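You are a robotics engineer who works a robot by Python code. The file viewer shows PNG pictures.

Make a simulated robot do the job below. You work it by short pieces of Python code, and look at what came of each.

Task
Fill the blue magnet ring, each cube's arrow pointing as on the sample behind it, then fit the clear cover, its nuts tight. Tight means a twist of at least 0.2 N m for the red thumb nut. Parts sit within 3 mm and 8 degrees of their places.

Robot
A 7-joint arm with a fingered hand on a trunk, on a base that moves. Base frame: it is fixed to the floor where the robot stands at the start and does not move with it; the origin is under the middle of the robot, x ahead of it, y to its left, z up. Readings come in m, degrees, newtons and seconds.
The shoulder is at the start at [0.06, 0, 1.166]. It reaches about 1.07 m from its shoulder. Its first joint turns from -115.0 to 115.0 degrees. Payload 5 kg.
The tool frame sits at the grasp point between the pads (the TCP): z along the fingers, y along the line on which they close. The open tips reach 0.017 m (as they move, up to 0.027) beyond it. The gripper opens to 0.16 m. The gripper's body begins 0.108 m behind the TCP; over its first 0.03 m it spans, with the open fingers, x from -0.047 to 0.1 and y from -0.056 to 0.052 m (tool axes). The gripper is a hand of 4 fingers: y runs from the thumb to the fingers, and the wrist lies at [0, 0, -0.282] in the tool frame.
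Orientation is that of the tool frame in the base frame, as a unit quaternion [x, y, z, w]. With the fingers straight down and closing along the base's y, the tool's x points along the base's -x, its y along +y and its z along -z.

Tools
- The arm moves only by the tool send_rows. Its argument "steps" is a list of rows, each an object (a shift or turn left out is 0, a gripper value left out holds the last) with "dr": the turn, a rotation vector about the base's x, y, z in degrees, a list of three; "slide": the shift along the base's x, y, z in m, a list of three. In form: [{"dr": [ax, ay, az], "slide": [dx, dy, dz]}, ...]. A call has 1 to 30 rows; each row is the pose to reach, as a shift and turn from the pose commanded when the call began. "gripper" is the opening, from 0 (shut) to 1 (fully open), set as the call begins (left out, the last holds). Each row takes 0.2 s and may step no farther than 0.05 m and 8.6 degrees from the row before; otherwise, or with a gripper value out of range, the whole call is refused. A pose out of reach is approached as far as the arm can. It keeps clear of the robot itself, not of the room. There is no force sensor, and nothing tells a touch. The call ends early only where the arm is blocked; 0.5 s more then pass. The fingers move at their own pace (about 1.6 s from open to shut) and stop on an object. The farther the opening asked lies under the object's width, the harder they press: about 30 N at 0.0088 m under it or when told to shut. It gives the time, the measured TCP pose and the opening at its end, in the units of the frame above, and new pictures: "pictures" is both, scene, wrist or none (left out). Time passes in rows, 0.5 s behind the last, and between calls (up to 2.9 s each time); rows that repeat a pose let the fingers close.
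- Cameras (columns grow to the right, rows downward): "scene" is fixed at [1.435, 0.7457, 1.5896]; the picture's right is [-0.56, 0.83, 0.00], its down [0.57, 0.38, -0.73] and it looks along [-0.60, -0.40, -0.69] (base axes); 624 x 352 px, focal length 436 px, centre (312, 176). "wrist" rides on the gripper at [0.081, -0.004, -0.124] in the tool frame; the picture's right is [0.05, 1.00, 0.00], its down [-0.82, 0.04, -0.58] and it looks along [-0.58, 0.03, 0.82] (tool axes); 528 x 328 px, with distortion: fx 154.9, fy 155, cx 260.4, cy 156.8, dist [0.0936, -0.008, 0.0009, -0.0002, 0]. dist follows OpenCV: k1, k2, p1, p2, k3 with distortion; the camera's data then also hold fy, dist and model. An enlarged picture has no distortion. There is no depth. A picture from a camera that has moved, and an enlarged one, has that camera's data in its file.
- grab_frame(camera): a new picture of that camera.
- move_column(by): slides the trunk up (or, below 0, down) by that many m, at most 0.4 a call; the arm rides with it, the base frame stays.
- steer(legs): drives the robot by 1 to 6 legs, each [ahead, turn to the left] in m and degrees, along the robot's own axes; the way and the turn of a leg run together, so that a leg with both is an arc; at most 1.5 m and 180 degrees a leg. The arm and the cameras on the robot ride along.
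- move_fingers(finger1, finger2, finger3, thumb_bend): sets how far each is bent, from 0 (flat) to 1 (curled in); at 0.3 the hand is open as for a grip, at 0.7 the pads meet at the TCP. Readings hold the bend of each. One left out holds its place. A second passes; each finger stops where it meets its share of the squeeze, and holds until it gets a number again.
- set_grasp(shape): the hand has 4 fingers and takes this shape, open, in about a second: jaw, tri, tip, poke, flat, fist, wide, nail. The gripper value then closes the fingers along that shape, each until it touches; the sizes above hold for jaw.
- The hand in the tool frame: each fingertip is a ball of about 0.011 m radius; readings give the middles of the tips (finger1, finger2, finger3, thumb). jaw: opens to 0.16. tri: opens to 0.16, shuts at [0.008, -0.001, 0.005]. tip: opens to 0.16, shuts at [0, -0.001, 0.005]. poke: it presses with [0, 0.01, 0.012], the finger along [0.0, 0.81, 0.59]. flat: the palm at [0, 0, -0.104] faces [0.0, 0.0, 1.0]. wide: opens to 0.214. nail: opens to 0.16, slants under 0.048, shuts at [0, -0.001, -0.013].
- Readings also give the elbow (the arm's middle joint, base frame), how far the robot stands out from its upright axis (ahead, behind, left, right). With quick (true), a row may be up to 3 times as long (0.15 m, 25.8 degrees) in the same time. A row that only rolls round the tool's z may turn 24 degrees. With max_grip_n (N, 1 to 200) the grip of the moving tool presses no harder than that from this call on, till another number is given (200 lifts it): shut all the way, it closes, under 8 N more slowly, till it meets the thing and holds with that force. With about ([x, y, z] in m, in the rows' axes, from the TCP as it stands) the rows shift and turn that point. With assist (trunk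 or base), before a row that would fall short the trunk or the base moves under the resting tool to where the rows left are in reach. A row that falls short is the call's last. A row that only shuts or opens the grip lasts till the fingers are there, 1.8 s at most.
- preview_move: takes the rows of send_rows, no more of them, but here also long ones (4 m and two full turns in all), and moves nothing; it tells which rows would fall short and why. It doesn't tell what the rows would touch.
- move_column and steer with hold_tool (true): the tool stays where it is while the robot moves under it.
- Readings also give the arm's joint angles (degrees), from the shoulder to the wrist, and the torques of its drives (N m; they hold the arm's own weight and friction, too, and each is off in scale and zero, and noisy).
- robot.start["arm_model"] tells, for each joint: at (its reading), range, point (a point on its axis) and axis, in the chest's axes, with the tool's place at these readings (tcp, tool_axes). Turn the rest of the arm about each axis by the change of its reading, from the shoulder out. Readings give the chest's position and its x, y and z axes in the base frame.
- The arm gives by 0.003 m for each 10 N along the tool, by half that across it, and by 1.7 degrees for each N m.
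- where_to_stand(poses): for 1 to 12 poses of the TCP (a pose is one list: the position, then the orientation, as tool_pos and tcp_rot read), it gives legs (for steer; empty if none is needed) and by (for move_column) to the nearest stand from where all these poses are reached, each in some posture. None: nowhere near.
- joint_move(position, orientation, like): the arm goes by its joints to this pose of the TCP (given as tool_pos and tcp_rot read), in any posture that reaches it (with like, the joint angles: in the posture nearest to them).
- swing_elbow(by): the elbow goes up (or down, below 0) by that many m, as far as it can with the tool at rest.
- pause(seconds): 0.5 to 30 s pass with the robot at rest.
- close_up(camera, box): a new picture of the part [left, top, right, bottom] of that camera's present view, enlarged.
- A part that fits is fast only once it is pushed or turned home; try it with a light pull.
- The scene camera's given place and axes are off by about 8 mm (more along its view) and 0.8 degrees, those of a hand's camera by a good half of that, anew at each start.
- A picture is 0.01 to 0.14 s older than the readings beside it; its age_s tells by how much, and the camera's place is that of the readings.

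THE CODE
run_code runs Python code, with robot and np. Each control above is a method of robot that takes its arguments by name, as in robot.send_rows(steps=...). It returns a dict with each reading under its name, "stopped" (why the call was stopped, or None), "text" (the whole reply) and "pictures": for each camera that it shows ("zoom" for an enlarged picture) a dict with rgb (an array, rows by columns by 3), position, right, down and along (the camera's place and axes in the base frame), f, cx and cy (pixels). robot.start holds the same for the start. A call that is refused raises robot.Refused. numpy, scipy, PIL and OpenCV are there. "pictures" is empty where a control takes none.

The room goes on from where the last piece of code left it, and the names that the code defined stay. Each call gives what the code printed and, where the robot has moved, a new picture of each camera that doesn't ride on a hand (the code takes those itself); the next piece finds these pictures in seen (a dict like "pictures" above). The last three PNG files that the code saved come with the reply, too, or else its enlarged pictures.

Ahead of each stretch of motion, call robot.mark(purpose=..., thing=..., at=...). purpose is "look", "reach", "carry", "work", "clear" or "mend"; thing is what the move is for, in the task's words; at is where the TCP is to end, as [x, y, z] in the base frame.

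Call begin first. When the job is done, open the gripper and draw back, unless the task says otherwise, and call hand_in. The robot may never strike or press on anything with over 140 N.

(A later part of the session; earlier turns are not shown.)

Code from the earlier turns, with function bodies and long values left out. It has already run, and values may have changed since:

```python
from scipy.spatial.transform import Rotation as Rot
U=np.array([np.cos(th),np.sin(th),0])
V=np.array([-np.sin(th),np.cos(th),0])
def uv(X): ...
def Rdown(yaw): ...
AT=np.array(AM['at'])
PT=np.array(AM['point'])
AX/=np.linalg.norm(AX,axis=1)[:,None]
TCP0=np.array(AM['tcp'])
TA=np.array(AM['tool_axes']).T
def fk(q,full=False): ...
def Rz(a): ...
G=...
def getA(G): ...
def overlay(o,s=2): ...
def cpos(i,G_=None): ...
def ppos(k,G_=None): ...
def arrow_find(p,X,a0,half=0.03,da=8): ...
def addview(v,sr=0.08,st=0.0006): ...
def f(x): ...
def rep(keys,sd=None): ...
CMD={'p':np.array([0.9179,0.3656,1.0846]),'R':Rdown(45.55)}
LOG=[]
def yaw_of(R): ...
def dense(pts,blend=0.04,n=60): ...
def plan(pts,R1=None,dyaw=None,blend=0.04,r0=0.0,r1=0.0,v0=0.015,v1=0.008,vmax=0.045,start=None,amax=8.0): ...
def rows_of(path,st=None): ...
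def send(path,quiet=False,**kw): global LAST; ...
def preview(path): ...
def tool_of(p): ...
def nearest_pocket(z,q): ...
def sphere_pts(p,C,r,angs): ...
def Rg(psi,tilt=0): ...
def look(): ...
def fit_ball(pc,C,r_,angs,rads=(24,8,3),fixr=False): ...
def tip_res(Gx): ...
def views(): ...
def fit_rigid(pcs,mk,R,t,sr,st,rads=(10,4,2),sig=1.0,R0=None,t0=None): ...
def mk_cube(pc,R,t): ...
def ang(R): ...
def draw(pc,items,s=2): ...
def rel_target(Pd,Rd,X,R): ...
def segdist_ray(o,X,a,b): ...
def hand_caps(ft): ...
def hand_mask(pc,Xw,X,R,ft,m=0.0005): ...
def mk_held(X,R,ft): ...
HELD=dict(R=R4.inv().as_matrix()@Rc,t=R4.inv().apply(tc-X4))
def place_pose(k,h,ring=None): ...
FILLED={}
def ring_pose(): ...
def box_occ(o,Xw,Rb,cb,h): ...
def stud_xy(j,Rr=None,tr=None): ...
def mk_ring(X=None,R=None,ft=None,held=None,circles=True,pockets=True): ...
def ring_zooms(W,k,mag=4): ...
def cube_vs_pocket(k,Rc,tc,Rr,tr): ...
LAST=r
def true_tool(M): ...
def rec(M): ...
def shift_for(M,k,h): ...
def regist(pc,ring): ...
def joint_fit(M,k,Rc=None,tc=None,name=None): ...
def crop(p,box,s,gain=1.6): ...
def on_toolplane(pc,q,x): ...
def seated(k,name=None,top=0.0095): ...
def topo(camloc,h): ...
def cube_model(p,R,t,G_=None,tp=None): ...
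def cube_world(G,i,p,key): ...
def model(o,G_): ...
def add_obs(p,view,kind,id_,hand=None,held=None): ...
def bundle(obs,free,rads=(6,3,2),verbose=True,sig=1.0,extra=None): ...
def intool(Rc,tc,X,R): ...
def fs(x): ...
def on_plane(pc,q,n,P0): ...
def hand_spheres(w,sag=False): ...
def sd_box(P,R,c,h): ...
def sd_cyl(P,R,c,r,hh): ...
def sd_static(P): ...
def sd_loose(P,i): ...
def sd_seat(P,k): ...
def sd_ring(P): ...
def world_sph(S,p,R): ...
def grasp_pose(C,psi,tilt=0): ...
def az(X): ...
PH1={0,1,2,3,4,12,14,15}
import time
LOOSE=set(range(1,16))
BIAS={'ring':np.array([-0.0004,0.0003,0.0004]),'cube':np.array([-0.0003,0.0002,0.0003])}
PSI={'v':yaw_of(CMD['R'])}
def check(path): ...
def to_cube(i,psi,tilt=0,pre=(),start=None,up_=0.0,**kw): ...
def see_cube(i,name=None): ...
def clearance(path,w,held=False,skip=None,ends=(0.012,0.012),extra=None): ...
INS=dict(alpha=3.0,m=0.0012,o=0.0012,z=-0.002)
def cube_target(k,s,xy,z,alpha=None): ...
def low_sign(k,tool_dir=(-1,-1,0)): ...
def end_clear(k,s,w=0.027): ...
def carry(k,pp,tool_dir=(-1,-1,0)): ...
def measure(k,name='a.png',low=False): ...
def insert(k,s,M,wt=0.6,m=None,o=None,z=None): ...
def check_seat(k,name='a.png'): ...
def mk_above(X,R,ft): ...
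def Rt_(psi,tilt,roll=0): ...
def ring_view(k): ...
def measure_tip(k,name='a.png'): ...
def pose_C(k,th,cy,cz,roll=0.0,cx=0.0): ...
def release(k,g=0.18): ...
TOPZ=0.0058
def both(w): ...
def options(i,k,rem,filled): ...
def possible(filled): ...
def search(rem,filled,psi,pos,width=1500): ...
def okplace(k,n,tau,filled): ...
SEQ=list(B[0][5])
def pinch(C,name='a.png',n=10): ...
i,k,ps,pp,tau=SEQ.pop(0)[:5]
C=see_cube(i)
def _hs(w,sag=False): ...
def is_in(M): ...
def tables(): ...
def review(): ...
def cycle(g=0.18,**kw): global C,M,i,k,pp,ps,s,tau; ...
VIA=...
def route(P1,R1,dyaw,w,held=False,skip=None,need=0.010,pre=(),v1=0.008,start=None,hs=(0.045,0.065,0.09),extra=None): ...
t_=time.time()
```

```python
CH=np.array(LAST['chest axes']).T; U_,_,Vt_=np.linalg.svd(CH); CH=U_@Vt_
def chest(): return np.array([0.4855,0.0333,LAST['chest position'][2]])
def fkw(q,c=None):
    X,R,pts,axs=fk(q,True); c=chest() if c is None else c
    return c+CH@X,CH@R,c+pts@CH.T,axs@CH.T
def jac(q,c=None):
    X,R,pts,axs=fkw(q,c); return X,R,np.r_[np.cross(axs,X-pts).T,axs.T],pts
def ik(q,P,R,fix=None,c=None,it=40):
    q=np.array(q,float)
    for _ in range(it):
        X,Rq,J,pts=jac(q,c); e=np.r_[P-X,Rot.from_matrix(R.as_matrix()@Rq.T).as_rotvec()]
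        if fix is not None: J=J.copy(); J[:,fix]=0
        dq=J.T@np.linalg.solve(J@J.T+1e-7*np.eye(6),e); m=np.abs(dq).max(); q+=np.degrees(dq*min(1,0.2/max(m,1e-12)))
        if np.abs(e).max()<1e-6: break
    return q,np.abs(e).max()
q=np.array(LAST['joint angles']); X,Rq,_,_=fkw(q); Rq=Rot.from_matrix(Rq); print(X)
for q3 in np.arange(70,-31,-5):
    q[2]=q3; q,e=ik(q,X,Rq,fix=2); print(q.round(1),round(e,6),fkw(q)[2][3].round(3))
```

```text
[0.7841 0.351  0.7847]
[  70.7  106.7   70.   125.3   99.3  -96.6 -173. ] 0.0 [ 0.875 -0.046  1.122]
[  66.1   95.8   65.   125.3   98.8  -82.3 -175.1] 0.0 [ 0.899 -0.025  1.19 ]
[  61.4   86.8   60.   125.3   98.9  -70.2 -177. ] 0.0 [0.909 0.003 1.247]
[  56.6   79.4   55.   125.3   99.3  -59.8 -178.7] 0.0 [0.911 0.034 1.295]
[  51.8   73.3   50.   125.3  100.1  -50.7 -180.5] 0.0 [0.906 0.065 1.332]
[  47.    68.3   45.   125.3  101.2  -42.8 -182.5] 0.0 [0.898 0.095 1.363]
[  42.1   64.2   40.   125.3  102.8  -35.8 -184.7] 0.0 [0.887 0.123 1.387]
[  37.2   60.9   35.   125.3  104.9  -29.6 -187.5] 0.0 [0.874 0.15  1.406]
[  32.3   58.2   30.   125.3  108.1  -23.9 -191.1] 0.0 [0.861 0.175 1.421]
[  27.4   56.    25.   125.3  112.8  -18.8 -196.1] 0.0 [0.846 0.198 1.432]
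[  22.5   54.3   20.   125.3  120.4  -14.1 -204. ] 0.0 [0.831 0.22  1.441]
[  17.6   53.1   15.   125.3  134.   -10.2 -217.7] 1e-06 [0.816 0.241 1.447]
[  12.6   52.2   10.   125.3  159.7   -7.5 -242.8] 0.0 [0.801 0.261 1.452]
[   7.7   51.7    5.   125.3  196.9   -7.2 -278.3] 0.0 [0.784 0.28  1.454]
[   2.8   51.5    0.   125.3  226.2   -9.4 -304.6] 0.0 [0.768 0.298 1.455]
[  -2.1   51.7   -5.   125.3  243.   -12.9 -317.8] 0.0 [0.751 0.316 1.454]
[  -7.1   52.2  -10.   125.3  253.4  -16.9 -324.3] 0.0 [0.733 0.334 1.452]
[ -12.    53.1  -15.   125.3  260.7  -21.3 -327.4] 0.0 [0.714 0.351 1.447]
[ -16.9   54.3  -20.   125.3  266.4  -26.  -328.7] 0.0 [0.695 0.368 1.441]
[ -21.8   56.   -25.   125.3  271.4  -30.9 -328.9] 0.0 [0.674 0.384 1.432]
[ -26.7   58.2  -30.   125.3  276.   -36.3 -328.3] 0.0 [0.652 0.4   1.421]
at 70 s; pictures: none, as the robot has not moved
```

```python
T={r['time']:(p_,R_,np.array(r['joint angles']),r['chest position'][2]) for p_,R_,r in LOG}
print(list(T))
def old_route(ta,tb,h,mid=None,dyaw=None):
    st={'p':T[ta][0],'R':T[ta][1]}; P1,R1=T[tb][:2]
    z=max(st['p'][2],P1[2],0.765)+h; z=min(z,0.77+h+0.01) if st['p'][2]<0.81 else z
    a=np.r_[st['p'][:2],max(z,st['p'][2]+0.004)]; b=np.r_[P1[:2],max(z-0.005,P1[2]+0.02)]
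    md=[] if mid is None else [(a+b)/2-U*mid] if np.ndim(mid)==0 else [U*mid[0]+V*mid[1]+[0,0,z]]
    return plan([a]+md+[b,P1],R1,dyaw,blend=[0.022]+[0.08]*len(md)+[0.022],r0=min(0.02,(a[2]-st['p'][2])*0.6),r1=0.02,start=st)
def straight(ta,tb): return plan([T[tb][0]],T[tb][1],start={'p':T[ta][0],'R':T[ta][1]})
T[7.2]=(np.array([0.9179,0.3656,1.0846]),Rdown(45.55),np.array([10.8,19.4,2.0,112.4,-15.9,56.4,-113.3]),1.2463)
MOV=[(7.2,9.7,straight(7.2,9.7)),(9.7,11.2,straight(9.7,11.2)),(13.4,15.3,old_route(13.4,15.3,0.035)),(20.5,24.1,old_route(20.5,24.1,0.045,0.04)),(25.4,28.4,old_route(25.4,28.4,0.045)),
 (30.7,32.5,straight(30.7,32.5)),(34.0,35.9,straight(34.0,35.9)),(38.3,41.2,old_route(38.3,41.2,0.045)),(42.7,45.6,old_route(42.7,45.6,0.045)),(48.0,52.7,old_route(48.0,52.7,0.1,0.08)),(54.2,57.5,old_route(54.2,57.5,0.045,0.08)),
 (60.2,64.5,old_route(60.2,64.5,0.065,(0.9,0.01))),(66.0,69.6,old_route(66.0,69.6,0.045,(0.9098,-0.123)))]
def _rod(a,t):
    K=np.array([[0,-a[2],a[1]],[a[2],0,-a[0]],[-a[1],a[0],0]]); return np.eye(3)+np.sin(t)*K+(1-np.cos(t))*K@K
def fk(q,full=False):
    R=np.eye(3); t=np.zeros(3); pts=np.zeros((7,3)); axs=np.zeros((7,3))
    for i in range(7):
        pts[i]=R@PT[i]+t; axs[i]=R@AX[i]; Ri=_rod(AX[i],np.radians(q[i]-AT[i])); t=R@(PT[i]-Ri@PT[i])+t; R=R@Ri
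    X=R@TCP0+t; RR=R@R0t
    return (X,RR,pts,axs) if full else (X,RR)
U_,_,Vt_=np.linalg.svd(TA); R0t=U_@Vt_
def simulate(q,path,start,zc,W=np.ones(7),kn=0.0,qr=None,lam=1e-4,sub=4,wr=1.0,trace=None):
    q=np.array(q,float); c=np.array([0.4855,0.0333,zc]); pa,Ra=start; Wi=1/np.asarray(W)
    for pb,Rb in path:
        rv=(Rb*Ra.inv()).as_rotvec(); Ram=Ra.as_matrix(); an=np.linalg.norm(rv)
        for t in np.arange(1,sub+1)/sub:
            P=pa+(pb-pa)*t; R=_rod(rv/max(an,1e-12),an*t)@Ram
            for it in range(2):
                X,Rq,J,pts=jac(q,c); E=R@Rq.T; e=np.r_[P-X,wr*0.5*np.array([E[2,1]-E[1,2],E[0,2]-E[2,0],E[1,0]-E[0,1]])]; J=J.copy(); J[3:]*=wr
                Ji=(J*Wi).T@np.linalg.inv((J*Wi)@J.T+lam*np.eye(6)); dq=Ji@e
                if kn and it==0: dq+=(np.eye(7)-Ji@J)@(kn*np.radians(qr(q)))
                q+=np.degrees(dq)
        pa,Ra=pb,Rb
        if trace is not None: trace.append(q.copy())
    return q
for ta,tb,path in MOV:
    q=simulate(T[ta][2],path,T[ta][:2],T[ta][3]); print(ta,q.round(0),T[tb][2].round(0))
```

```text
[9.7, 11.2, 11.9, 13.4, 15.3, 16.0, 16.9, 17.8, 18.4, 19.2, 20.5, 24.1, 25.4, 28.4, 29.5, 30.7, 32.5, 34.0, 35.9, 36.8, 38.3, 41.2, 42.7, 45.6, 46.7, 48.0, 52.7, 54.2, 57.5, 58.7, 60.2, 64.5, 66.0, 69.6, 69.9]
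7.2 [ 24.  36.  -3. 133.   5.  13. -93.] [ 24.  36.  -2. 133.   3.  13. -92.]
9.7 [ 30.  51.   3. 129.   6.  -1. -91.] [ 30.  51.   3. 129.   5.   0. -90.]
13.4 [ 23.  52.   8. 139.  24. -17. -69.] [ 24.  52.   9. 139.  27. -17. -73.]
20.5 [-45.  84. -42.  60.  38.  62.  21.] [-43.  82. -37.  60.  33.  60.  24.]
25.4 [-44.  55. -24. 134. 115.  24. -44.] [-45.  56. -26. 135. 113.  26. -42.]
30.7 [-54.  70. -36. 107.  29.  57.  29.] [-55.  71. -37. 107.  29.  59.  28.]
34.0 [-34.  55. -19. 134. 114.  25. -52.] [-33.  54. -18. 134. 114.  25. -52.]
38.3 [-32.  64.  20.  96. 145. -34.  -9.] [-30.  65.  23.  96. 141. -36.  -6.]
42.7 [-45.  53. -16. 135. 123.   9.   6.] [-45.  53. -16. 135. 125.  10.   4.]
48.0 [ 40.  77.  18.  62. 167. -55. -20.] [ 50.  82.  39.  61. 145. -63.  -7.]
54.2 [ 45.  62.  37. 135.  81. -45.  19.] [ 44.  62.  36. 134.  80. -44.  19.]
60.2 [  12.   96.   65.   50.  123.  -77. -121.] [  12.   95.   64.   50.  124.  -76. -121.]
66.0 [  63.   90.   61.  125.   99.  -74. -177.] [  72.  110.   72.  125.  100. -101. -172.]
at 70 s; pictures: none, as the robot has not moved
```

```python
FK_='fingertips at the last pose, as now bent (base frame)'
def resync():
    ft=np.array(LAST['fingertips']); acc=[]
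    for d in np.arange(10)*0.0001:
        r=robot.preview_move(steps=[{'slide':[-d,-d,d+0.001]}]); acc.append(np.array(r[FK_])-[-d,-d,d+0.001])
    Wp=np.mean(acc,0); p=(Wp-CMD['R'].apply(ft)); print(p); return p.mean(0)
pc_=resync(); print(pc_)
q0=np.array(LAST['joint angles'])
for dy,dt,lift,back in [(-15,8,0.010,0),(-20,10,0.012,0),(-12,12,0.012,0),(-20,14,0.012,0),(-20,6,0.03,0.03)]:
    R1=Rot.from_euler('z',dy,degrees=True)*Rot.from_rotvec(-V*np.radians(dt))*CMD['R']; P1=pc_+[0,0,lift]-U*back
    st={'p':pc_,'R':CMD['R']}; q=simulate(q0,plan([P1],R1,start=st),(pc_,CMD['R']),1.2455); print(dy,dt,lift,back,q.round(0),R1.apply([0,0,1]))
    tr=[]
    for q3 in np.arange(q[2],-6,-4):
        q[2]=q3; q,e=ik(q,P1,R1,fix=2); tr.append(q.copy())
    tr=np.array(tr); print('   min q7',tr[:,6].min().round(0),'end',tr[-2].round(0),tr[-4].round(0))
```

```text
[[0.7845 0.3523 0.7827]
 [0.7838 0.3512 0.7836]
 [0.7844 0.3518 0.7828]
 [0.7846 0.3515 0.784 ]]
[0.7843 0.3517 0.7833]
-15 8 0.01 0 [  75.  111.   69.  133.   88. -100. -154.] [ 0.0345  0.125  -0.9916]
   min q7 -154.0 end [  2.  49.   1. 133. -17. -10. -45.] [ 11.  50.   9. 133.  20. -10. -86.]
-20 10 0.012 0 [  75.  111.   68.  134.   85. -101. -146.] [ 0.078   0.1324 -0.9881]
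   min q7 -146.0 end [  0.  49.   0. 134.  -7. -14. -48.] [  8.  50.   8. 134.  20. -14. -77.]
-12 12 0.012 0 [  77.  112.   67.  135.   82. -101. -155.] [ 0.0897  0.1572 -0.9835]
   min q7 -155.0 end [ -0.  49.  -1. 135.  -8. -17. -53.] [  8.  50.   7. 135.  13. -17. -78.]
-20 14 0.012 0 [  76.  111.   66.  137.   79. -103. -144.] [ 0.1432  0.1539 -0.9777]
   min q7 -144.0 end [ -3.  50.  -2. 137.   1. -21. -50.] [  5.  50.   6. 137.  18. -22. -70.]
-20 6 0.03 0.03 [  76.  108.   69.  137.   91. -101. -145.] [ 0.0123  0.1106 -0.9938]
   min q7 -145.0 end [  2.  46.   1. 138. -20. -10. -37.] [ 10.  46.   9. 138.  17. -10. -78.]
at 70 s; pictures: scene
```

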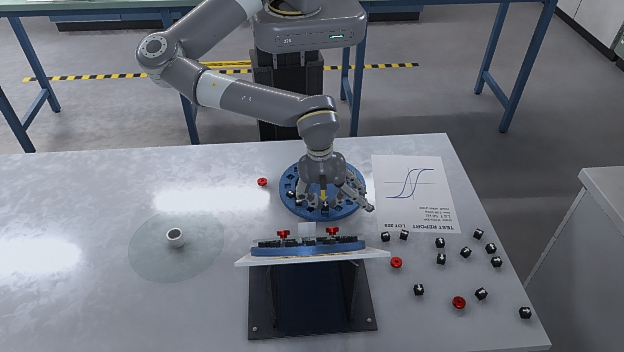

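```python
CMD['p']=pc_.copy()
R1=Rot.from_euler('z',-8,degrees=True)*Rot.from_rotvec(-V*np.radians(8))*CMD['R']; P1=pc_+[0,0,0.02]
path=plan([P1],R1); print(len(path),preview(path),clearance(path,0.015,True,ends=(0,0)))
q=simulate(q0,path,(CMD['p'],CMD['R']),1.2455); print(q.round(0))
for q3 in np.arange(q[2],-6,-8):
    q[2]=q3; q,e=ik(q,P1,R1,fix=2); print(q.round(0),fkw(q)[2][3].round(3))
```

```text
2 every row is in reach
fingertips at the last pose, as now bent (base frame): [[0.711, 0.424, 0.807], [0.776, 0.367, 0.8], [0.758, 0.46, 0.819], [0.793, 0.335, 0.798]] (0.0069, 'ring', 0)
[  76.  110.   70.  133.   90. -100. -161.]
[  76.  110.   70.  133.   90. -100. -161.] [ 0.856 -0.072  1.1  ]
[  66.   89.   62.  133.   87.  -75. -160.] [ 0.901 -0.029  1.231]
[  58.   75.   54.  133.   85.  -57. -159.] [0.906 0.026 1.32 ]
[  49.   66.   46.  133.   82.  -43. -157.] [0.893 0.08  1.379]
[  41.   59.   38.  133.   78.  -32. -153.] [0.873 0.127 1.417]
[  33.   54.   30.  133.   72.  -23. -148.] [0.85  0.169 1.443]
[  25.   51.   22.  133.   63.  -16. -139.] [0.826 0.205 1.459]
[  17.   49.   14.  133.   43.  -10. -118.] [0.801 0.239 1.47 ]
[  8.  48.   6. 133.   1.  -8. -74.] [0.775 0.269 1.475]
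[  0.  48.  -2. 133. -38. -10. -31.] [0.749 0.298 1.476]
at 70 s; pictures: scene
```

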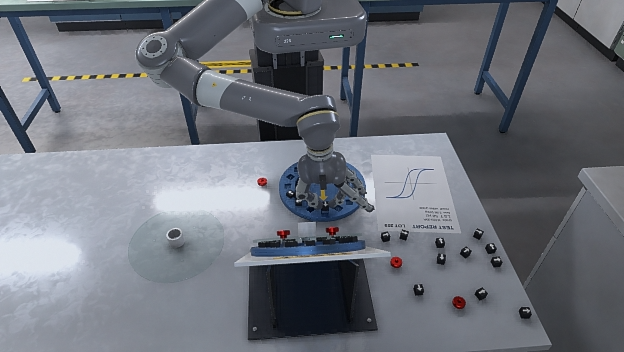

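```python
robot.mark(purpose='mend',thing='arm posture, cube still in hand',at=[float(v) for v in P1])
r=send(path); PSI['v']=yaw_of(R1); print(r['text'])
assert 'out of reach' not in r['text']
r=robot.swing_elbow(by=float(1.4745-r['elbow'][2])); LAST=r; print(r['text'])
print(resync(),CMD['p'])
```

```text
t=70.8 n=2 at [0.7843 0.3517 0.8033] yaw 28.7 err mm [-1.1  0.9  0.8] deg [-0.13  0.09 -0.07] w=0.0149 q=[75.5, 109.9, 70.2, 133.2, 90.0, -100.3, -160.7] chest z 1.2451
time: 70.8
tool_pos: [0.7832, 0.3526, 0.8041]
tcp_rot: [-0.245, 0.967, 0.059, 0.024]
width: 0.0149
shape: tip
bend: [0.23, 0.67, 0.14, 0.66]
fingertips: [[0.0307, 0.0986, 0.0034], [-0.0004, 0.0169, 0.0058], [-0.0297, 0.1089, -0.0026], [0.0004, -0.0188, 0.0042]]
joint angles: [75.5, 109.9, 70.2, 133.2, 90.0, -100.3, -160.7]
joint torques: [2.41, -18.13, 15.52, 6.39, -0.36, 0.38, -0.31]
elbow: [0.8576, -0.0719, 1.1008]
joints allow a turn about the tool's z of: [330.0, -10.0]
trunk travel left (down, up): [-0.855, 0.135]
robot x, y, heading: [0.4877, 0.0307, 45.3]
stands out: [0.51, 0.302, 0.345, 0.418]
chest position: [0.485, 0.0341, 1.2451]
chest axes: [[0.7003, 0.7138, -0.0001], [-0.7138, 0.7003, 0.0], [0.0001, 0.0, 1.0]]
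time: 74.5
tool_pos: [0.7823, 0.3532, 0.802]
tcp_rot: [-0.246, 0.967, 0.058, 0.025]
width: 0.0149
shape: tip
bend: [0.23, 0.67, 0.14, 0.66]
fingertips: [[0.0307, 0.0986, 0.0034], [-0.0004, 0.0169, 0.0058], [-0.0297, 0.1089, -0.0026], [0.0004, -0.0188, 0.0042]]
joint angles: [15.9, 49.1, 13.9, 133.1, 41.8, -10.1, -116.7]
joint torques: [2.22, -24.97, 4.49, -0.4, -0.11, 0.24, -0.25]
elbow: [0.7972, 0.2449, 1.4679]
trunk travel left (down, up): [-0.855, 0.135]
robot x, y, heading: [0.4877, 0.0307, 45.3]
stands out: [0.51, 0.302, 0.345, 0.345]
chest position: [0.4845, 0.0334, 1.2444]
chest axes: [[0.7003, 0.7138, -0.0001], [-0.7138, 0.7003, -0.0002], [-0.0001, 0.0002, 1.0]]
[[0.7847 0.3523 0.8028]
 [0.7838 0.3514 0.8035]
 [0.7845 0.3518 0.8029]
 [0.7846 0.3514 0.8041]]
[0.7844 0.3517 0.8033] [0.7843 0.3517 0.8033]
at 75 s; pictures: scene
```

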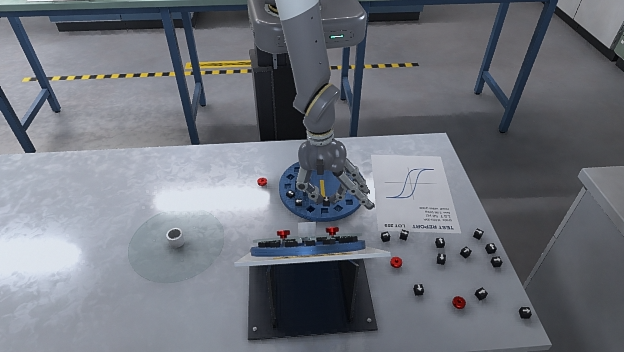

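```python
def send(path,quiet=False,**kw):
    global LAST
    for i_ in range(0,len(path),30):
        part=path[i_:i_+30]; r=robot.send_rows(steps=rows_of(part),**kw); kw.pop('gripper',None)
        CMD['p'],CMD['R']=np.array(part[-1][0]),part[-1][1]; LAST=r
        e=np.array(r['tool_pos'])-CMD['p']; er=np.degrees((Rot.from_quat(r['tcp_rot'])*CMD['R'].inv()).as_rotvec())
        LOG.append((CMD['p'].copy(),CMD['R'],r))
        if not quiet: print(f"t={r['time']} n={len(part)} at {CMD['p']} yaw {yaw_of(CMD['R']):.1f} err mm {np.round(e*1000,1)} deg {np.round(er,2)} w={r['width']} q={r['joint angles']} chest z {r['chest position'][2]}")
        if r['stopped'] or 'out of reach' in r['text']: print('STOPPED',r['text']); raise RuntimeError('stopped')
    return r
def qnow(): return np.array(LAST['joint angles'],float)
def sim(path): return simulate(qnow(),path,(CMD['p'],CMD['R']),LAST['chest position'][2])
s=low_sign(k,(1,-1,0)); P,R=cube_target(k,s,-s*INS['m'],0.005); P=P-BIAS['ring']
path=plan([P],R,r1=0.003); print(end_clear(k,s),sim(path).round(0)); check(path)
robot.mark(purpose='carry',thing='magnet cube to its pocket in the blue ring',at=[float(v) for v in P]); send(path); PSI['v']=yaw_of(R)
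M=measure(k,'b.png'); M=insert(k,s,M,wt=0.5,z=-0.0014)
if is_in(M): print(release(k))
```

```text
{'ring': -2.1} [  13.   52.   11.  130.   38.   -5. -123.]
t=75.4 n=2 at [0.7849 0.3518 0.7826] yaw 36.4 err mm [-0.8  0.3 -0.1] deg [ 0.01 -0.33 -0.23] w=0.0149 q=[12.9, 52.1, 10.4, 129.5, 37.5, -5.7, -121.9] chest z 1.2444
  true-cmd mm [ 0.78  1.43 -1.08] deg [-0.17 -0.24 -0.15]
  cube 139 157 0.1 [-0.15  0.12 -0.11 -0.06  0.01 -0.38] | ring 907 907 0.16 [-0.05  0.04  0.02  1.38  0.94 -0.36] [0.04 0.06 0.06 0.09]
  bottom vs pocket mm [1.08 2.45 3.59] deg [ 2.68 -2.98 -0.27]
  track err [-0.59  0.45 -0.62 -0.12 -0.28 -0.17]
t=76.7 n=4 at [0.7848 0.3475 0.7771] yaw 36.5 err mm [ 0.5  1.7 -0.3] deg [-0.21 -0.37 -0.2 ] w=0.0149 q=[14.1, 53.0, 11.0, 129.6, 37.0, -7.0, -121.6] chest z 1.2444
  true-cmd mm [-1.24  1.79  0.79] deg [-0.25 -0.3  -0.27]
  cube 116 121 0.12 [ 2.19 -1.78  0.17  0.11  0.04 -0.03] | ring 805 805 0.15 [-0.01  0.01  0.01 -0.55  0.58  0.82] [0.05 0.06 0.06 0.09]
  bottom vs pocket mm [-0.17 -0.14 -1.26] deg [ 3.35 -5.84 -0.06]
  track err [-0.68  1.19 -0.   -0.23 -0.3  -0.28]
t=78.2 n=1 at [0.7848 0.3475 0.7771] yaw 36.5 err mm [-1.7  0.8 -0.2] deg [-0.28 -0.15 -0.19] w=0.0302 q=[14.0, 53.0, 11.0, 129.6, 37.0, -6.9, -121.6] chest z 1.2444
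  tips [[0.0302, 0.1215, -0.0114], [0.0003, 0.0245, 0.0063], [-0.0303, 0.124, -0.0137], [0.0001, -0.0281, 0.0045]]
  true-cmd mm [-1.04 -0.13  0.17] deg [-0.33 -0.27 -0.31]
  seated 0 [-0.17 -0.14 -7.62] [ 0.3  -0.09 -0.14] 256 256 0.14
True
at 78 s; pictures: scene, b.png, a.png
```

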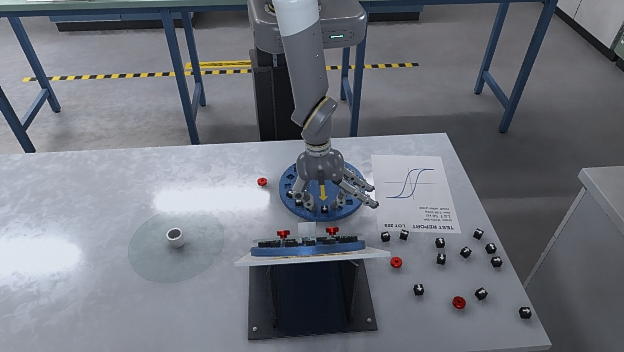

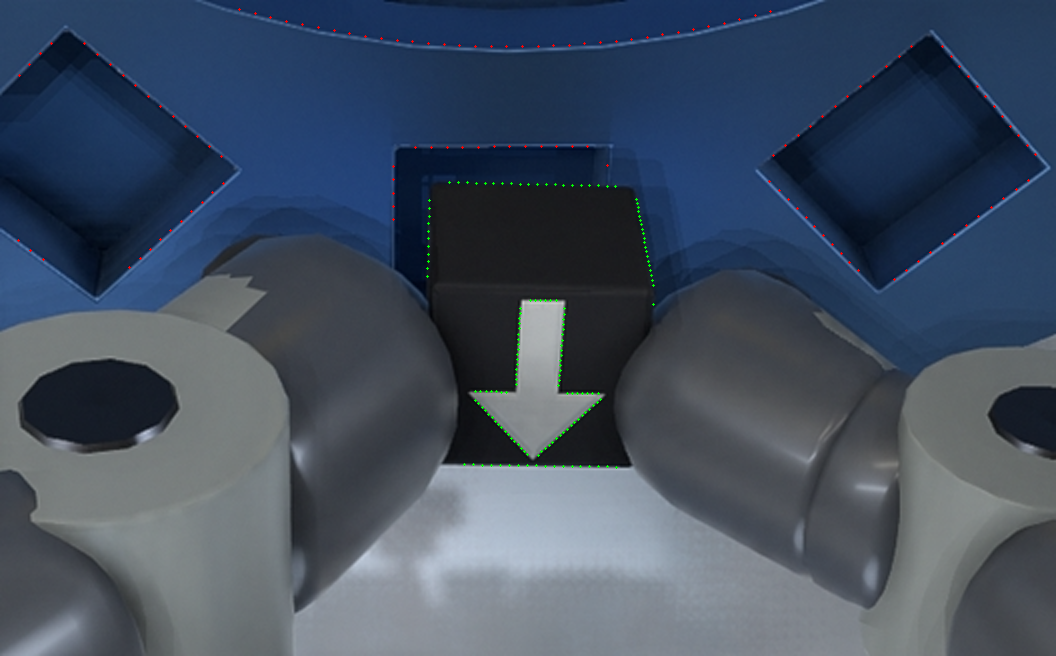

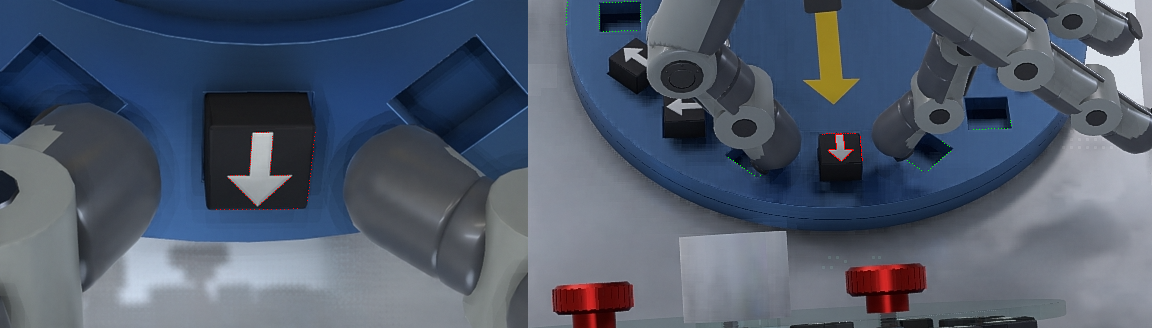

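```python
def clearance(path,w,held=False,skip=None,ends=(0.012,0.012),extra=None,start=None,S=None):
    st=start or CMD
    if S is None:
        S=_hs(w,sag=held)
        if held and extra is None: S=np.r_[S,[[x,y,0.018,0.006] for x in(-0.004,0.004) for y in(-0.004,0.004)]]
        if extra is not None: S=np.r_[S,extra]
    ps=np.array([st['p']]+[a for a,b in path]); Rs=Rot.concatenate([st['R']]+[b for a,b in path]); n=len(path)
    ts=np.array([0.25,0.5,0.75,1]); idx=np.repeat(np.arange(n),4); tt=np.tile(ts,n)[:,None]
    p=ps[idx]+(ps[idx+1]-ps[idx])*tt; R=(Rot.from_rotvec((Rs[idx+1]*Rs[idx].inv()).as_rotvec()*tt)*Rs[idx]).as_matrix()
    m=(np.linalg.norm(p-ps[0],axis=1)>=ends[0])&(np.linalg.norm(p-ps[-1],axis=1)>=ends[1])
    if not m.any(): return (9,None,0)
    p,R,idx=p[m],R[m],idx[m]; P=(p[:,None,:]+np.einsum('nij,sj->nsi',R,S[:,:3])).reshape(-1,3); r_=np.tile(S[:,3],len(p)); who=np.repeat(np.arange(len(p)),len(S))
    d=sd_static(P); d={k_:(v-r_,who) for k_,v in d.items()}
    lo=P[:,2]-r_<0.80; Pl,rl,wl=P[lo],r_[lo],who[lo]
    if lo.any():
        d['ring']=(sd_ring(Pl)-rl,wl); d['table']=(Pl[:,2]-G['zt']-rl,wl)
        for j in LOOSE:
            v=sd_loose(Pl,j)-rl
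            if j==skip: v[np.linalg.norm((p[wl]-cpos(j))[:,:2],axis=1)<0.005]=9
            d[f'c{j}']=(v,wl)
        for j in FILLED:
            v=sd_seat(Pl,j)-rl; v[np.linalg.norm((p[wl]-ppos(j))[:,:2],axis=1)<0.005]=9; d[f'k{j}']=(v,wl)
    k_=min(d,key=lambda k_:d[k_][0].min()); v,w_=d[k_]
    return (round(float(v.min()),4),k_,int(idx[w_[v.argmin()]]))
def leaned(path,st,lean):
    if not lean: return path
    D=np.array([st['p']]+[a for a,b in path]); s=np.cumsum(np.linalg.norm(np.diff(D,axis=0),axis=1)); L=s[-1]; out=[]
    for (p,R),si in zip(path,s):
        w=min(1,max(0,(si-0.02)/0.07),max(0,(L-si-0.02)/0.07)); w=3*w*w-2*w**3; a=np.radians(az(p))
        out.append((p,Rot.from_rotvec(np.array([np.cos(a),np.sin(a),0])*np.radians(lean)*w)*R))
    return out
def steps_ok(path,st):
    Rs=Rot.concatenate([st['R']]+[b for a,b in path]); return np.degrees((Rs[1:]*Rs[:-1].inv()).magnitude()).max()<8.55
def pscore(tr,q0):
    tr=np.array(tr); q=tr[-1]; v=np.abs(np.diff(np.r_[[q0],tr],axis=0)).max()
    bad=max(0,np.abs(tr[:,4]).max()-135)+max(0,np.abs(tr[:,6]).max()-160)+3*max(0,tr[:,3].max()-145.5)+max(0,tr[:,1].max()-100)+max(0,np.abs(tr[:,0]).max()-100)
    return (q[2]/22)**2+(q[4]/45)**2+bad*2+max(0,v-22)*0.15,bad
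def routes(P1,R1,dyaw,w,held,skip,st,q0,zc,need=0.010,v1=0.008,hs=(0.045,0.065,0.09),extra=None,ngeo=3,S=None,leans=(0,-4,4,-8,8)):
    cand=[]
    for h in hs:
        z=max(st['p'][2],P1[2],0.765)+h; z=min(z,0.77+h+0.01) if st['p'][2]<0.81 else z
        a=np.r_[st['p'][:2],max(z,st['p'][2]+0.004)]; b=np.r_[P1[:2],max(z-0.005,P1[2]+0.02)]; L=np.linalg.norm(b-a)
        for mid in [None]+[(a+b)/2-U*sd_ for sd_ in (0.04,0.08)]+[U*u_+V*v_+[0,0,z] for u_,v_ in VIA]:
            md=[] if mid is None else [mid]; LL=L if mid is None else np.linalg.norm(mid-a)+np.linalg.norm(mid-b)
            if LL>L+0.2: continue
            for f0,f1 in ((0,0),(0.35,0),(0,0.35),(0.6,0),(0,0.6)):
                if abs(dyaw)<15 and f0+f1>0: continue
                cand.append((max(LL/0.045,abs(dyaw)/7.5+(f0+f1)*LL/0.045)+LL*15+h*60+f0+f1,a,md,b,L,(h,None if mid is None else tuple(uv(mid)[:2].round(2)),f0,f1)))
    cand.sort(key=lambda c:c[0]); out=[]; ng=0
    def clear_ok(path):
        c=clearance(path,w,held,skip,extra=extra,start=st,S=S)
        return c,c[0]>=need or (c[0]>0.0015 and (c[2]<=1 or c[2]>=len(path)-2) and clearance(path,w,held,skip,ends=(0.03,0.03),extra=extra,start=st,S=S)[0]>=need*0.8)
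    for cost,a,md,b,L,d in cand:
        base=plan([a]+md+[b,P1],R1,dyaw,blend=[0.022]+[0.08]*len(md)+[0.022],r0=min(0.02,(a[2]-st['p'][2])*0.6)+d[2]*L,r1=0.02+d[3]*L,v1=v1,start=st,amax=7.6)
        if not clear_ok(base)[1]: continue
        ng+=1
        for lean in leans:
            path=leaned(base,st,lean); c,ok=clear_ok(path)
            if not ok or not steps_ok(path,st): continue
            tr=[]; simulate(q0,path,(st['p'],st['R']),zc,sub=3,trace=tr); ps_,bad=pscore(tr,q0)
            out.append(dict(cost=cost*0.5+ps_+abs(lean)*0.12,path=path,q=tr[-1],c=c,d=d,lean=lean,bad=bad))
        if ng>=ngeo and (min(o['bad'] for o in out)==0 if out else False) or ng>=10: break
    out.sort(key=lambda o:o['cost']); return out
def nominal_held(i,psi,tau):
    P,R=grasp_pose(cpos(i),psi,tau); return dict(R=R.inv().as_matrix()@Rz(G[f'a{i}']),t=np.array([0,-0.0002,TOPZ-0.0003]))
def carry_routes(k,pp,st,psi,q0,zc,**kw):
    out=[]
    for td in ((-1,-1,0),(1,-1,0)):
        s=low_sign(k,td); P,R=cube_target(k,s,-s*INS['m'],0.005); P=P-BIAS['ring']; y=yaw_of(R); pq=y+np.round((pp-y)/360)*360
        ec=end_clear(k,s); ec.pop('ring',None); m=min(list(ec.values())+[8])
        for o in routes(P,R,pq-psi,0.015,True,None,st,q0,zc,**kw): o.update(s=s,psi=pq,ec=ec,td=td); o['cost']+=max(0,4-m)*2; out.append(o)
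    out.sort(key=lambda o:o['cost']); return out
def dry(seq,zc2=1.345):
    sv=(set(LOOSE),dict(FILLED),dict(HELD)); st=dict(CMD); q=qnow(); psi=PSI['v']; zc=LAST['chest position'][2]
    try:
        for i,k,ps,pp,tau in [x[:5] for x in seq]:
            if k not in PH1 and zc<zc2-0.02:
                q=simulate(q,[(st['p']-[0,0,(zc2-zc)*t],st['R']) for t in np.linspace(0.2,1,5)],(st['p'],st['R']),zc); zc=zc2; print(' trunk up',q.round(0))
            P,R=grasp_pose(cpos(i),ps,tau); o=routes(P,R,ps-psi,0.029,False,i,st,q,zc,ngeo=2)[0]; print(i,'pick',len(o['path']),o['q'].round(0),o['d'],o['lean'],o['c'],round(o['bad']))
            st=dict(p=P,R=R); q=o['q']; psi=ps; HELD.update(nominal_held(i,ps,tau)); LOOSE.discard(i)
            o=carry_routes(k,pp,st,psi,q,zc,ngeo=2)[0]; print('  ',k,'place',len(o['path']),o['q'].round(0),o['d'],o['lean'],o['td'],o['c'],o['ec'],round(o['bad']))
            P,R=cube_target(k,o['s'],o['s']*0.001,-0.002); q=simulate(o['q'],[(P,R)],o['path'][-1],zc); st=dict(p=P,R=R); psi=o['psi']; FILLED[k]=0
    finally:
        LOOSE.clear(); LOOSE.update(sv[0]); FILLED.clear(); FILLED.update(sv[1]); HELD.update(sv[2])
t_=time.time(); dry(SEQ); print(time.time()-t_)
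```

```text
9 pick 15 [-42.  82. -25.  53.  18.  59. -87.] (0.045, None, 0, 0) 0 (0.0139, 'ring', 0) 0
   2 place 14 [  -4.   51.    4.  128.   45.    4. -121.] (0.045, None, 0, 0) 0 (-1, -1, 0) (0.0144, 'table', 0) {} 0
15 pick 16 [-46.  95. -47.  38.  28.  46. -63.] (0.045, None, 0, 0) 0 (0.0143, 'ring', 0) 0
   1 place 16 [-29.  55.  -6. 134.  50. -27. -44.] (0.045, None, 0, 0) 0 (-1, -1, 0) (0.0121, 'table', 0) {'k0': 5.1} 0
13 pick 13 [-22.  72. -20.  75.  40.  45. -30.] (0.045, None, 0, 0) 4 (0.0075, 'plate', 11) 0
   15 place 15 [ 25.  54.  18. 136.  36. -25.  15.] (0.065, (np.float64(0.88), np.float64(-0.03)), 0, 0.35) -8 (1, -1, 0) (0.0077, 'plate', 0) {'sring': 6.0, 'k0': 4.9} 0
12 pick 16 [-30.  85. -17.  41.   4.  62. -15.] (0.045, (np.float64(0.82), np.float64(-0.08)), 0, 0) 4 (0.0108, 'snuts', 2) 0
   12 place 18 [ 19.  52.  -1. 143. -15. -21. -75.] (0.045, None, 0, 0) 0 (1, -1, 0) (0.0134, 'stud2', 13) {} 0
 trunk up [ 17.  71.  -3. 132. -10. -30. -75.]
6 pick 15 [-25.  81.  -4.  69.   3.  33. -58.] (0.045, None, 0, 0) 0 (0.0167, 'ring', 0) 0
   8 place 15 [ -0.  74.   2. 139.   3. -37. -65.] (0.045, None, 0, 0) 0 (-1, -1, 0) (0.0147, 'table', 0) {} 0
10 pick 16 [-40.  85. -19.  63.  23.  40. -25.] (0.045, (np.float64(0.78), np.float64(-0.08)), 0, 0) 0 (0.0141, 'ring', 0) 0
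   7 place 26 [-57.  77. -21. 136. 132.  37.  39.] (0.045, None, 0, 0) 0 (-1, -1, 0) (0.0144, 'table', 0) {'k8': 3.3} 0
7 pick 17 [-51.  87. -26.  63.  30.  45.  53.] (0.045, None, 0, 0) 4 (0.0114, 'k8', 0) 0
   11 place 17 [ 12.  72.  -6. 136. -14. -35. -20.] (0.045, (np.float64(0.84), np.float64(-0.02)), 0, 0) 0 (-1, -1, 0) (0.0149, 'table', 0) {'stud2': 6.9, 'k14': 7.3, 'k12': 7.0} 0
8 pick 18 [-26.  90.  14.  50. -32.  48. -58.] (0.045, (np.float64(0.82), np.float64(-0.08)), 0, 0) 0 (0.0147, 'k12', 0) 0
   6 place 17 [-39.  72. -15. 133. -34. -35. -89.] (0.045, None, 0, 0) 0 (1, -1, 0) (0.0138, 'table', 0) {'k7': 7.0} 0
4 pick 12 [  -8.   76.   15.   90.  -46.   24. -102.] (0.045, None, 0, 0) -8 (0.0134, 'ring', 0) 0
   9 place 13 [-12.  76. -12. 140. -15. -47. -82.] (0.045, (np.float64(0.86), np.float64(-0.08)), 0, 0) 0 (1, -1, 0) (0.014, 'stud1', 9) {'k8': 3.3} 0
5 pick 15 [-23.  78.   4.  77. -13.  27. -60.] (0.045, None, 0, 0) 0 (0.0112, 'k8', 0) 0
   5 place 12 [-24.  69.  -4. 131. -17. -28. -74.] (0.045, None, 0, 0) 0 (1, -1, 0) (0.0148, 'table', 0) {'k4': 7.4} 0
3 pick 11 [-10.  73.   6.  95. -22.  14. -68.] (0.045, None, 0, 0) 0 (0.0132, 'ring', 0) 0
   10 place 13 [  7.  72.  -5. 137. -13. -33. -62.] (0.045, None, 0, 0) 0 (-1, -1, 0) (0.014, 'table', 0) {'k7': 4.4, 'k11': 4.6, 'k9': 3.3} 0
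30.739901065826416
at 78 s; pictures: none, as the robot has not moved
```

```python
def to_cube(i,psi,tilt=0,**kw):
    a=G[f'a{i}']; psi=a+np.round((psi-a)/90)*90
    P,R=grasp_pose(cpos(i),psi,tilt); P=P-BIAS['cube']
    o=routes(P,R,psi-PSI['v'],0.029,False,i,dict(CMD),qnow(),LAST['chest position'][2])[0]; print('  route',len(o['path']),o['q'].round(0),o['d'],o['lean'],o['c']); assert o['bad']<3; check(o['path'])
    robot.mark(purpose='reach',thing='next magnet cube',at=[float(v) for v in P]); r=send(o['path'],**kw); PSI['v']=psi
    return r
def carry(k,pp):
    o=carry_routes(k,pp,dict(CMD),PSI['v'],qnow(),LAST['chest position'][2])[0]; print('  route',len(o['path']),o['q'].round(0),o['d'],o['lean'],o['td'],o['c'],end_clear(k,o['s'])); assert o['bad']<3; check(o['path'])
    robot.mark(purpose='carry',thing='magnet cube to its pocket in the blue ring',at=[float(v) for v in o['path'][-1][0]]); send(o['path']); PSI['v']=o['psi']
    return o['s']
def cycle(g=0.18,**kw):
    global i,k,ps,pp,tau,C,s,M
    i,k,ps,pp,tau=SEQ[0][:5]; print('cube',i,'-> pocket',k)
    to_cube(i,ps,tau,**kw); SEQ.pop(0); C=see_cube(i); pinch(C)
    s=carry(k,pp); M=measure(k,'b.png')
    assert np.abs(M['e'][:2]+s*INS['m']*1000).max()<4 and M['ci']['med']<0.3 and M['ri']['med']<0.4
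    zn=max(-0.002,min(-0.0012,INS['z']-end_clear(k,s).get('ring',0)/1000-0.0008))
    M=insert(k,s,M,wt=0.5,z=zn)
    if not is_in(M): print('NOT IN'); return False
    return release(k,g)
BIAS['ring']=np.array([0.0,0.0,0.0002]); print(BIAS)
print(cycle())
```

```text
{'ring': array([0.    , 0.    , 0.0002]), 'cube': array([ 0.0003, -0.0013, -0.0002])}
cube 9 -> pocket 2
  route 15 [-42.  82. -25.  52.  18.  59. -87.] (0.045, None, 0, 0) 0 (0.014, 'ring', 0)
t=81.7 n=15 at [0.6899 0.7709 0.764 ] yaw 41.6 err mm [ 0.8  0.1 -1.1] deg [ 0.01 -0.14 -0.28] w=0.0284 q=[-41.2, 81.8, -23.7, 52.1, 17.5, 58.8, -86.0] chest z 1.2448
  true-cmd mm [-0.45  0.73 -0.83] deg [ 0.19 -0.07 -0.19]
  cube 9 in tool (array([ 1.52, -0.3 ,  4.57]), array([-0.11,  0.14,  0.08])) 208 208 0.1 vs map [-0.11 -1.78  0.91  0.57]
t=83.2 n=1 at [0.6899 0.7709 0.764 ] yaw 41.6 err mm [ 0.8 -0.  -1.2] deg [ 0.01 -0.14 -0.28] w=0.0131 q=[-41.3, 81.8, -23.7, 52.3, 17.5, 58.7, -86.0] chest z 1.2448
  tips [[0.03, 0.1106, -0.0047], [-0.0004, 0.0172, 0.0058], [-0.03, 0.1116, -0.0043], [-0.0004, -0.0191, 0.0042]]
  true-cmd mm [-0.37  0.73 -0.99] deg [ 0.23 -0.07 -0.17]
  held (array([1.42, 0.04, 4.06]), array([-0.89, -0.11, -0.04])) 138 138 0.14 [-0.42 -0.7  -0.12 -0.14  0.3   0.52]
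  route 14 [  -2.   52.    5.  128.   44.    4. -121.] (0.045, None, 0, 0) 0 (-1, -1, 0) (0.0146, 'table', 0) {'ring': -2.7}
t=86.5 n=14 at [0.7231 0.3887 0.7823] yaw 36.0 err mm [ 0.8  1.6 -0.2] deg [-0.46 -0.24 -0.06] w=0.0131 q=[-2.8, 52.0, 5.0, 127.1, 39.7, 3.9, -116.2] chest z 1.2455
  true-cmd mm [0.2  1.65 0.36] deg [-0.38 -0.23 -0.08]
  cube 112 138 0.19 [ 0.16 -0.21  0.24  0.3   0.11 -0.21] | ring 502 502 0.18 [ 0.01 -0.05 -0.05  0.83  0.01  1.  ] [0.04 0.07 0.05 0.13]
  bottom vs pocket mm [2.89 0.64 3.91] deg [ 2.82 -2.57  0.2 ]
  track err [-0.7   1.65 -0.67 -0.39 -0.18 -0.03]
t=87.5 n=4 at [0.7271 0.3871 0.7767] yaw 35.7 err mm [-2.6  0.3 -0. ] deg [-0.19 -0.42  0.18] w=0.0134 q=[-1.9, 52.8, 5.4, 126.8, 39.5, 3.2, -116.4] chest z 1.2455
  true-cmd mm [-2.72  0.69  0.01] deg [-0.27 -0.47  0.16]
  cube 93 96 0.19 [-0.45 -0.18 -0.14 -0.07  0.19 -0.04] | ring 439 439 0.16 [-0.05 -0.03 -0.   -1.05 -0.49 -0.16] [0.05 0.08 0.05 0.13]
  bottom vs pocket mm [-0.47 -0.65 -0.78] deg [ 2.89 -2.09  0.  ]
  track err [-1.67  1.16  0.25 -0.22 -0.44  0.16]
t=89.0 n=1 at [0.7271 0.3871 0.7767] yaw 35.7 err mm [-2.9  0.4  0.5] deg [-0.27 -0.56  0.18] w=0.0313 q=[-2.1, 52.7, 5.3, 126.8, 39.5, 3.3, -116.3] chest z 1.2455
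  tips [[0.0305, 0.1225, -0.0128], [0.0, 0.0256, 0.0058], [-0.0298, 0.1238, -0.015], [0.0, -0.0294, 0.0044]]
  true-cmd mm [-3.    0.73  0.53] deg [-0.31 -0.54  0.2 ]
  seated 2 [-0.11 -0.05 -7.69] [-0.   -0.22  0.31] 253 256 0.12
True
at 89 s; pictures: scene, b.png, a.png
```

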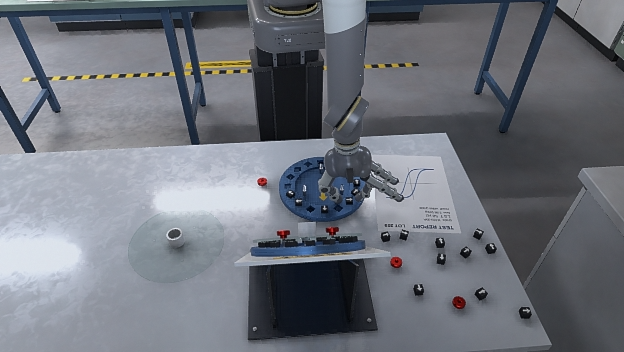

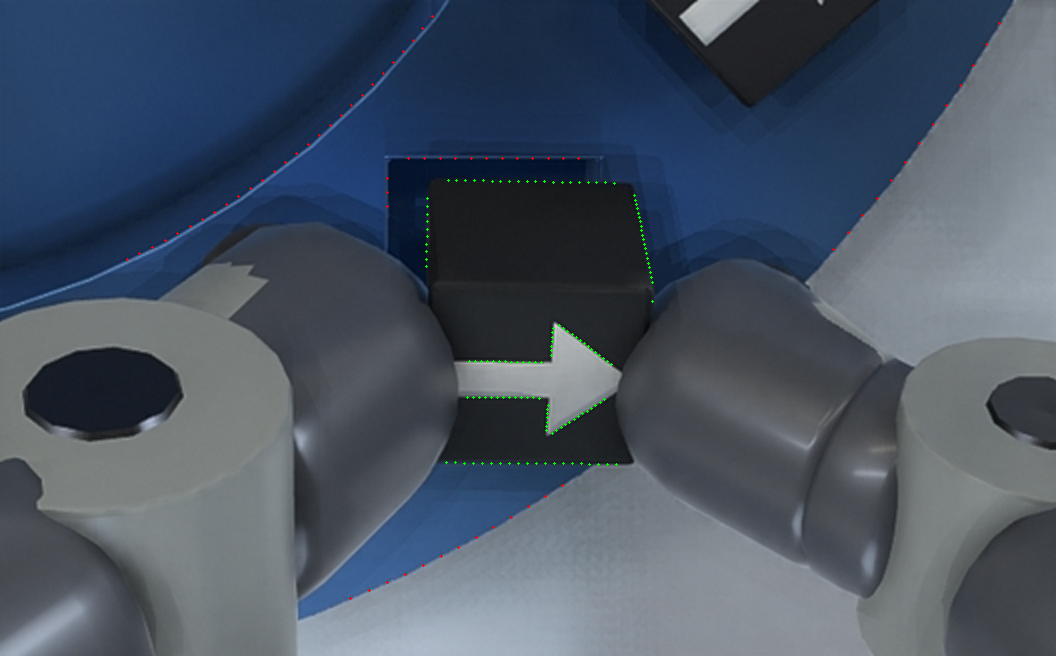

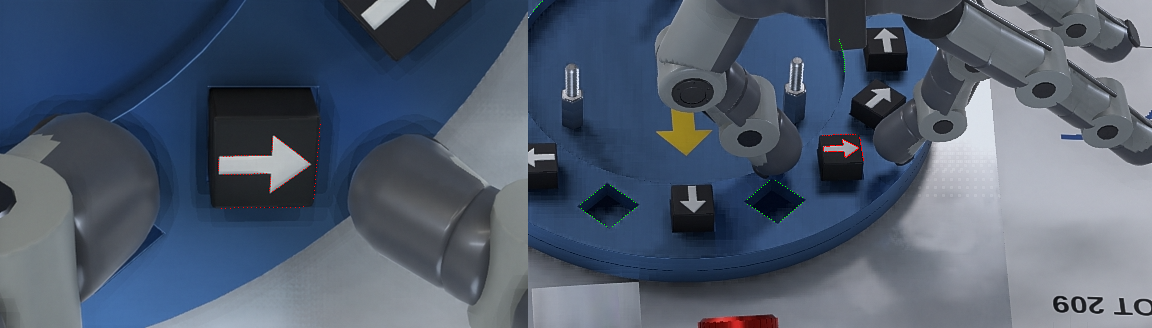

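```python
BIAS['cube']=np.array([0.0005,-0.0010,-0.0011])
i,k,ps,pp,tau=SEQ[0][:5]; print('cube',i,'-> pocket',k)
to_cube(i,ps,tau); SEQ.pop(0); C=see_cube(i,'b.png'); pinch(C)
```

```text
cube 15 -> pocket 1
  route 16 [-46.  94. -45.  37.  25.  46. -62.] (0.045, None, 0, 0) 0 (0.0134, 'ring', 0)
t=92.6 n=16 at [0.7849 0.8593 0.7644] yaw 32.6 err mm [-1.4  0.3  2. ] deg [-0.16  0.04 -0.26] w=0.0276 q=[-46.0, 94.1, -45.9, 37.7, 26.3, 46.2, -61.7] chest z 1.2455
  true-cmd mm [-2.33 -0.24  1.82] deg [-0.07 -0.03 -0.3 ]
  cube 15 in tool (array([ 0.26, -1.38,  8.84]), array([ 0.13, 24.99,  0.2 ])) 206 208 0.1 vs map [-0.09 -1.34  0.38  0.02]
  trim [ 1.4759 -0.3651 -2.8957]
t=93.3 n=1 at [0.7861 0.859  0.7619] yaw 32.6 err mm [-0.9  0.4  0.8] deg [-0.03  0.08 -0.34] w=0.0276 q=[-45.6, 94.5, -45.9, 37.1, 26.2, 46.1, -61.6] chest z 1.2455
  true-cmd mm [-1.34 -0.05  1.04] deg [ 0.01  0.06 -0.27]
  cube 15 in tool (array([-0.15, -0.4 ,  5.7 ]), array([ 0.02, 24.99,  0.17])) 208 208 0.08 vs map [-0.1  -0.4   0.51 -0.18]
t=94.4 n=1 at [0.7861 0.859  0.7619] yaw 32.6 err mm [-2.1  1.4  0.7] deg [-0.03  0.08 -0.34] w=0.0138 q=[-45.6, 94.6, -45.9, 36.9, 26.2, 46.1, -61.5] chest z 1.2455
  tips [[0.0304, 0.1204, -0.0106], [0.0005, 0.0166, 0.0057], [-0.0301, 0.1207, -0.0114], [-0.0001, -0.0194, 0.0042]]
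  true-cmd mm [-0.92  0.59  0.95] deg [-0.08  0.1  -0.17]
  held (array([-0.17, -0.01,  4.31]), array([-0.51, 24.99, -0.23])) 139 139 0.09 [-0.37 -0.23 -0.5  -0.67 -0.01  1.28]
at 94 s; pictures: scene, b.png, a.png
```

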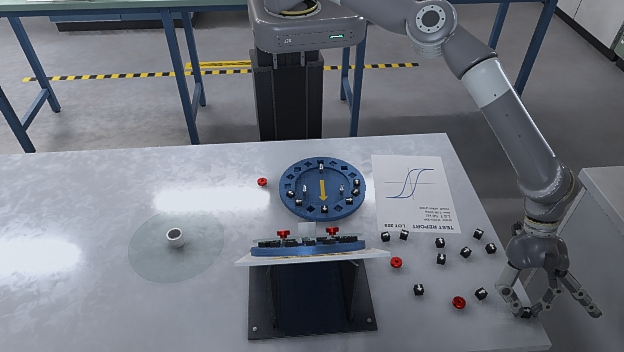

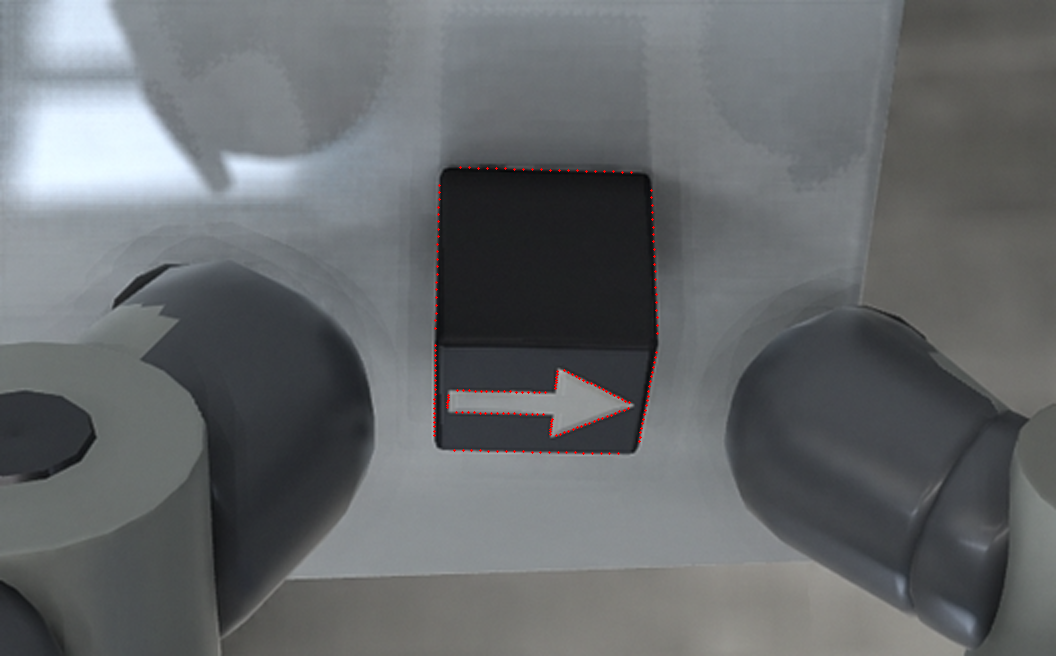

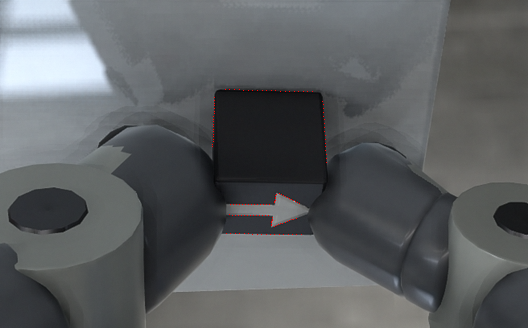

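```python
def finish(g=0.18):
    global s,M
    s=carry(k,pp); M=measure(k,'b.png')
    assert np.abs(M['e'][:2]+s*INS['m']*1000).max()<4 and M['ci']['med']<0.3 and M['ri']['med']<0.4
    zn=max(-0.002,min(-0.0012,INS['z']-end_clear(k,s).get('ring',0)/1000-0.0008))
    M=insert(k,s,M,wt=0.5,z=zn)
    if not is_in(M): print('NOT IN'); return False
    return release(k,g)
BIAS['cube']=np.array([0.0003,-0.0009,-0.0007])
print(finish())
```

```text
route 16 [-29.  55.  -7. 135.  47. -28. -41.] (0.045, None, 0, 0) 0 (-1, -1, 0) (0.0108, 'table', 0) {'ring': -2.8, 'k0': 4.3}
t=98.1 n=16 at [0.7547 0.3757 0.7823] yaw -7.8 err mm [0.6 1.6 1.8] deg [-0.35 -0.22 -0.33] w=0.0138 q=[-29.1, 55.1, -6.0, 134.5, 49.6, -28.2, -43.2] chest z 1.2459
  true-cmd mm [ 0.24 -0.12  0.99] deg [-0.24 -0.28 -0.31]
  cube 125 137 0.1 [ 0.18 -0.12 -0.06  0.39 -0.1  -0.1 ] | ring 434 502 0.26 [ 0.07  0.03 -0.05  0.16 -0.79  0.7 ] [0.08 0.14 0.07 0.11]
  bottom vs pocket mm [2.05 0.95 4.92] deg [ 2.55 -2.95 -0.31]
  track err [-0.01  0.73  0.21 -0.31 -0.31 -0.26]
t=99.2 n=4 at [0.7566 0.3722 0.7762] yaw -7.8 err mm [-0.8  1.2  0.6] deg [-0.28  0.02 -0.28] w=0.0137 q=[-28.1, 55.9, -5.7, 134.2, 48.4, -28.5, -42.8] chest z 1.2459
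  true-cmd mm [-0.61  0.76  1.12] deg [-0.27  0.02 -0.12]
  cube 83 83 0.06 [1.18 0.57 0.1  0.06 0.22 0.  ] | ring 362 435 0.29 [ 0.04  0.02  0.04  0.16 -0.2  -0.03] [0.08 0.13 0.08 0.11]
  bottom vs pocket mm [-0.5  -0.42 -0.27] deg [ 3.69 -3.77 -0.05]
  track err [-0.72  0.95  1.11 -0.31 -0.   -0.16]
NOT IN
False
at 99 s; pictures: scene, b.png, a.png
```

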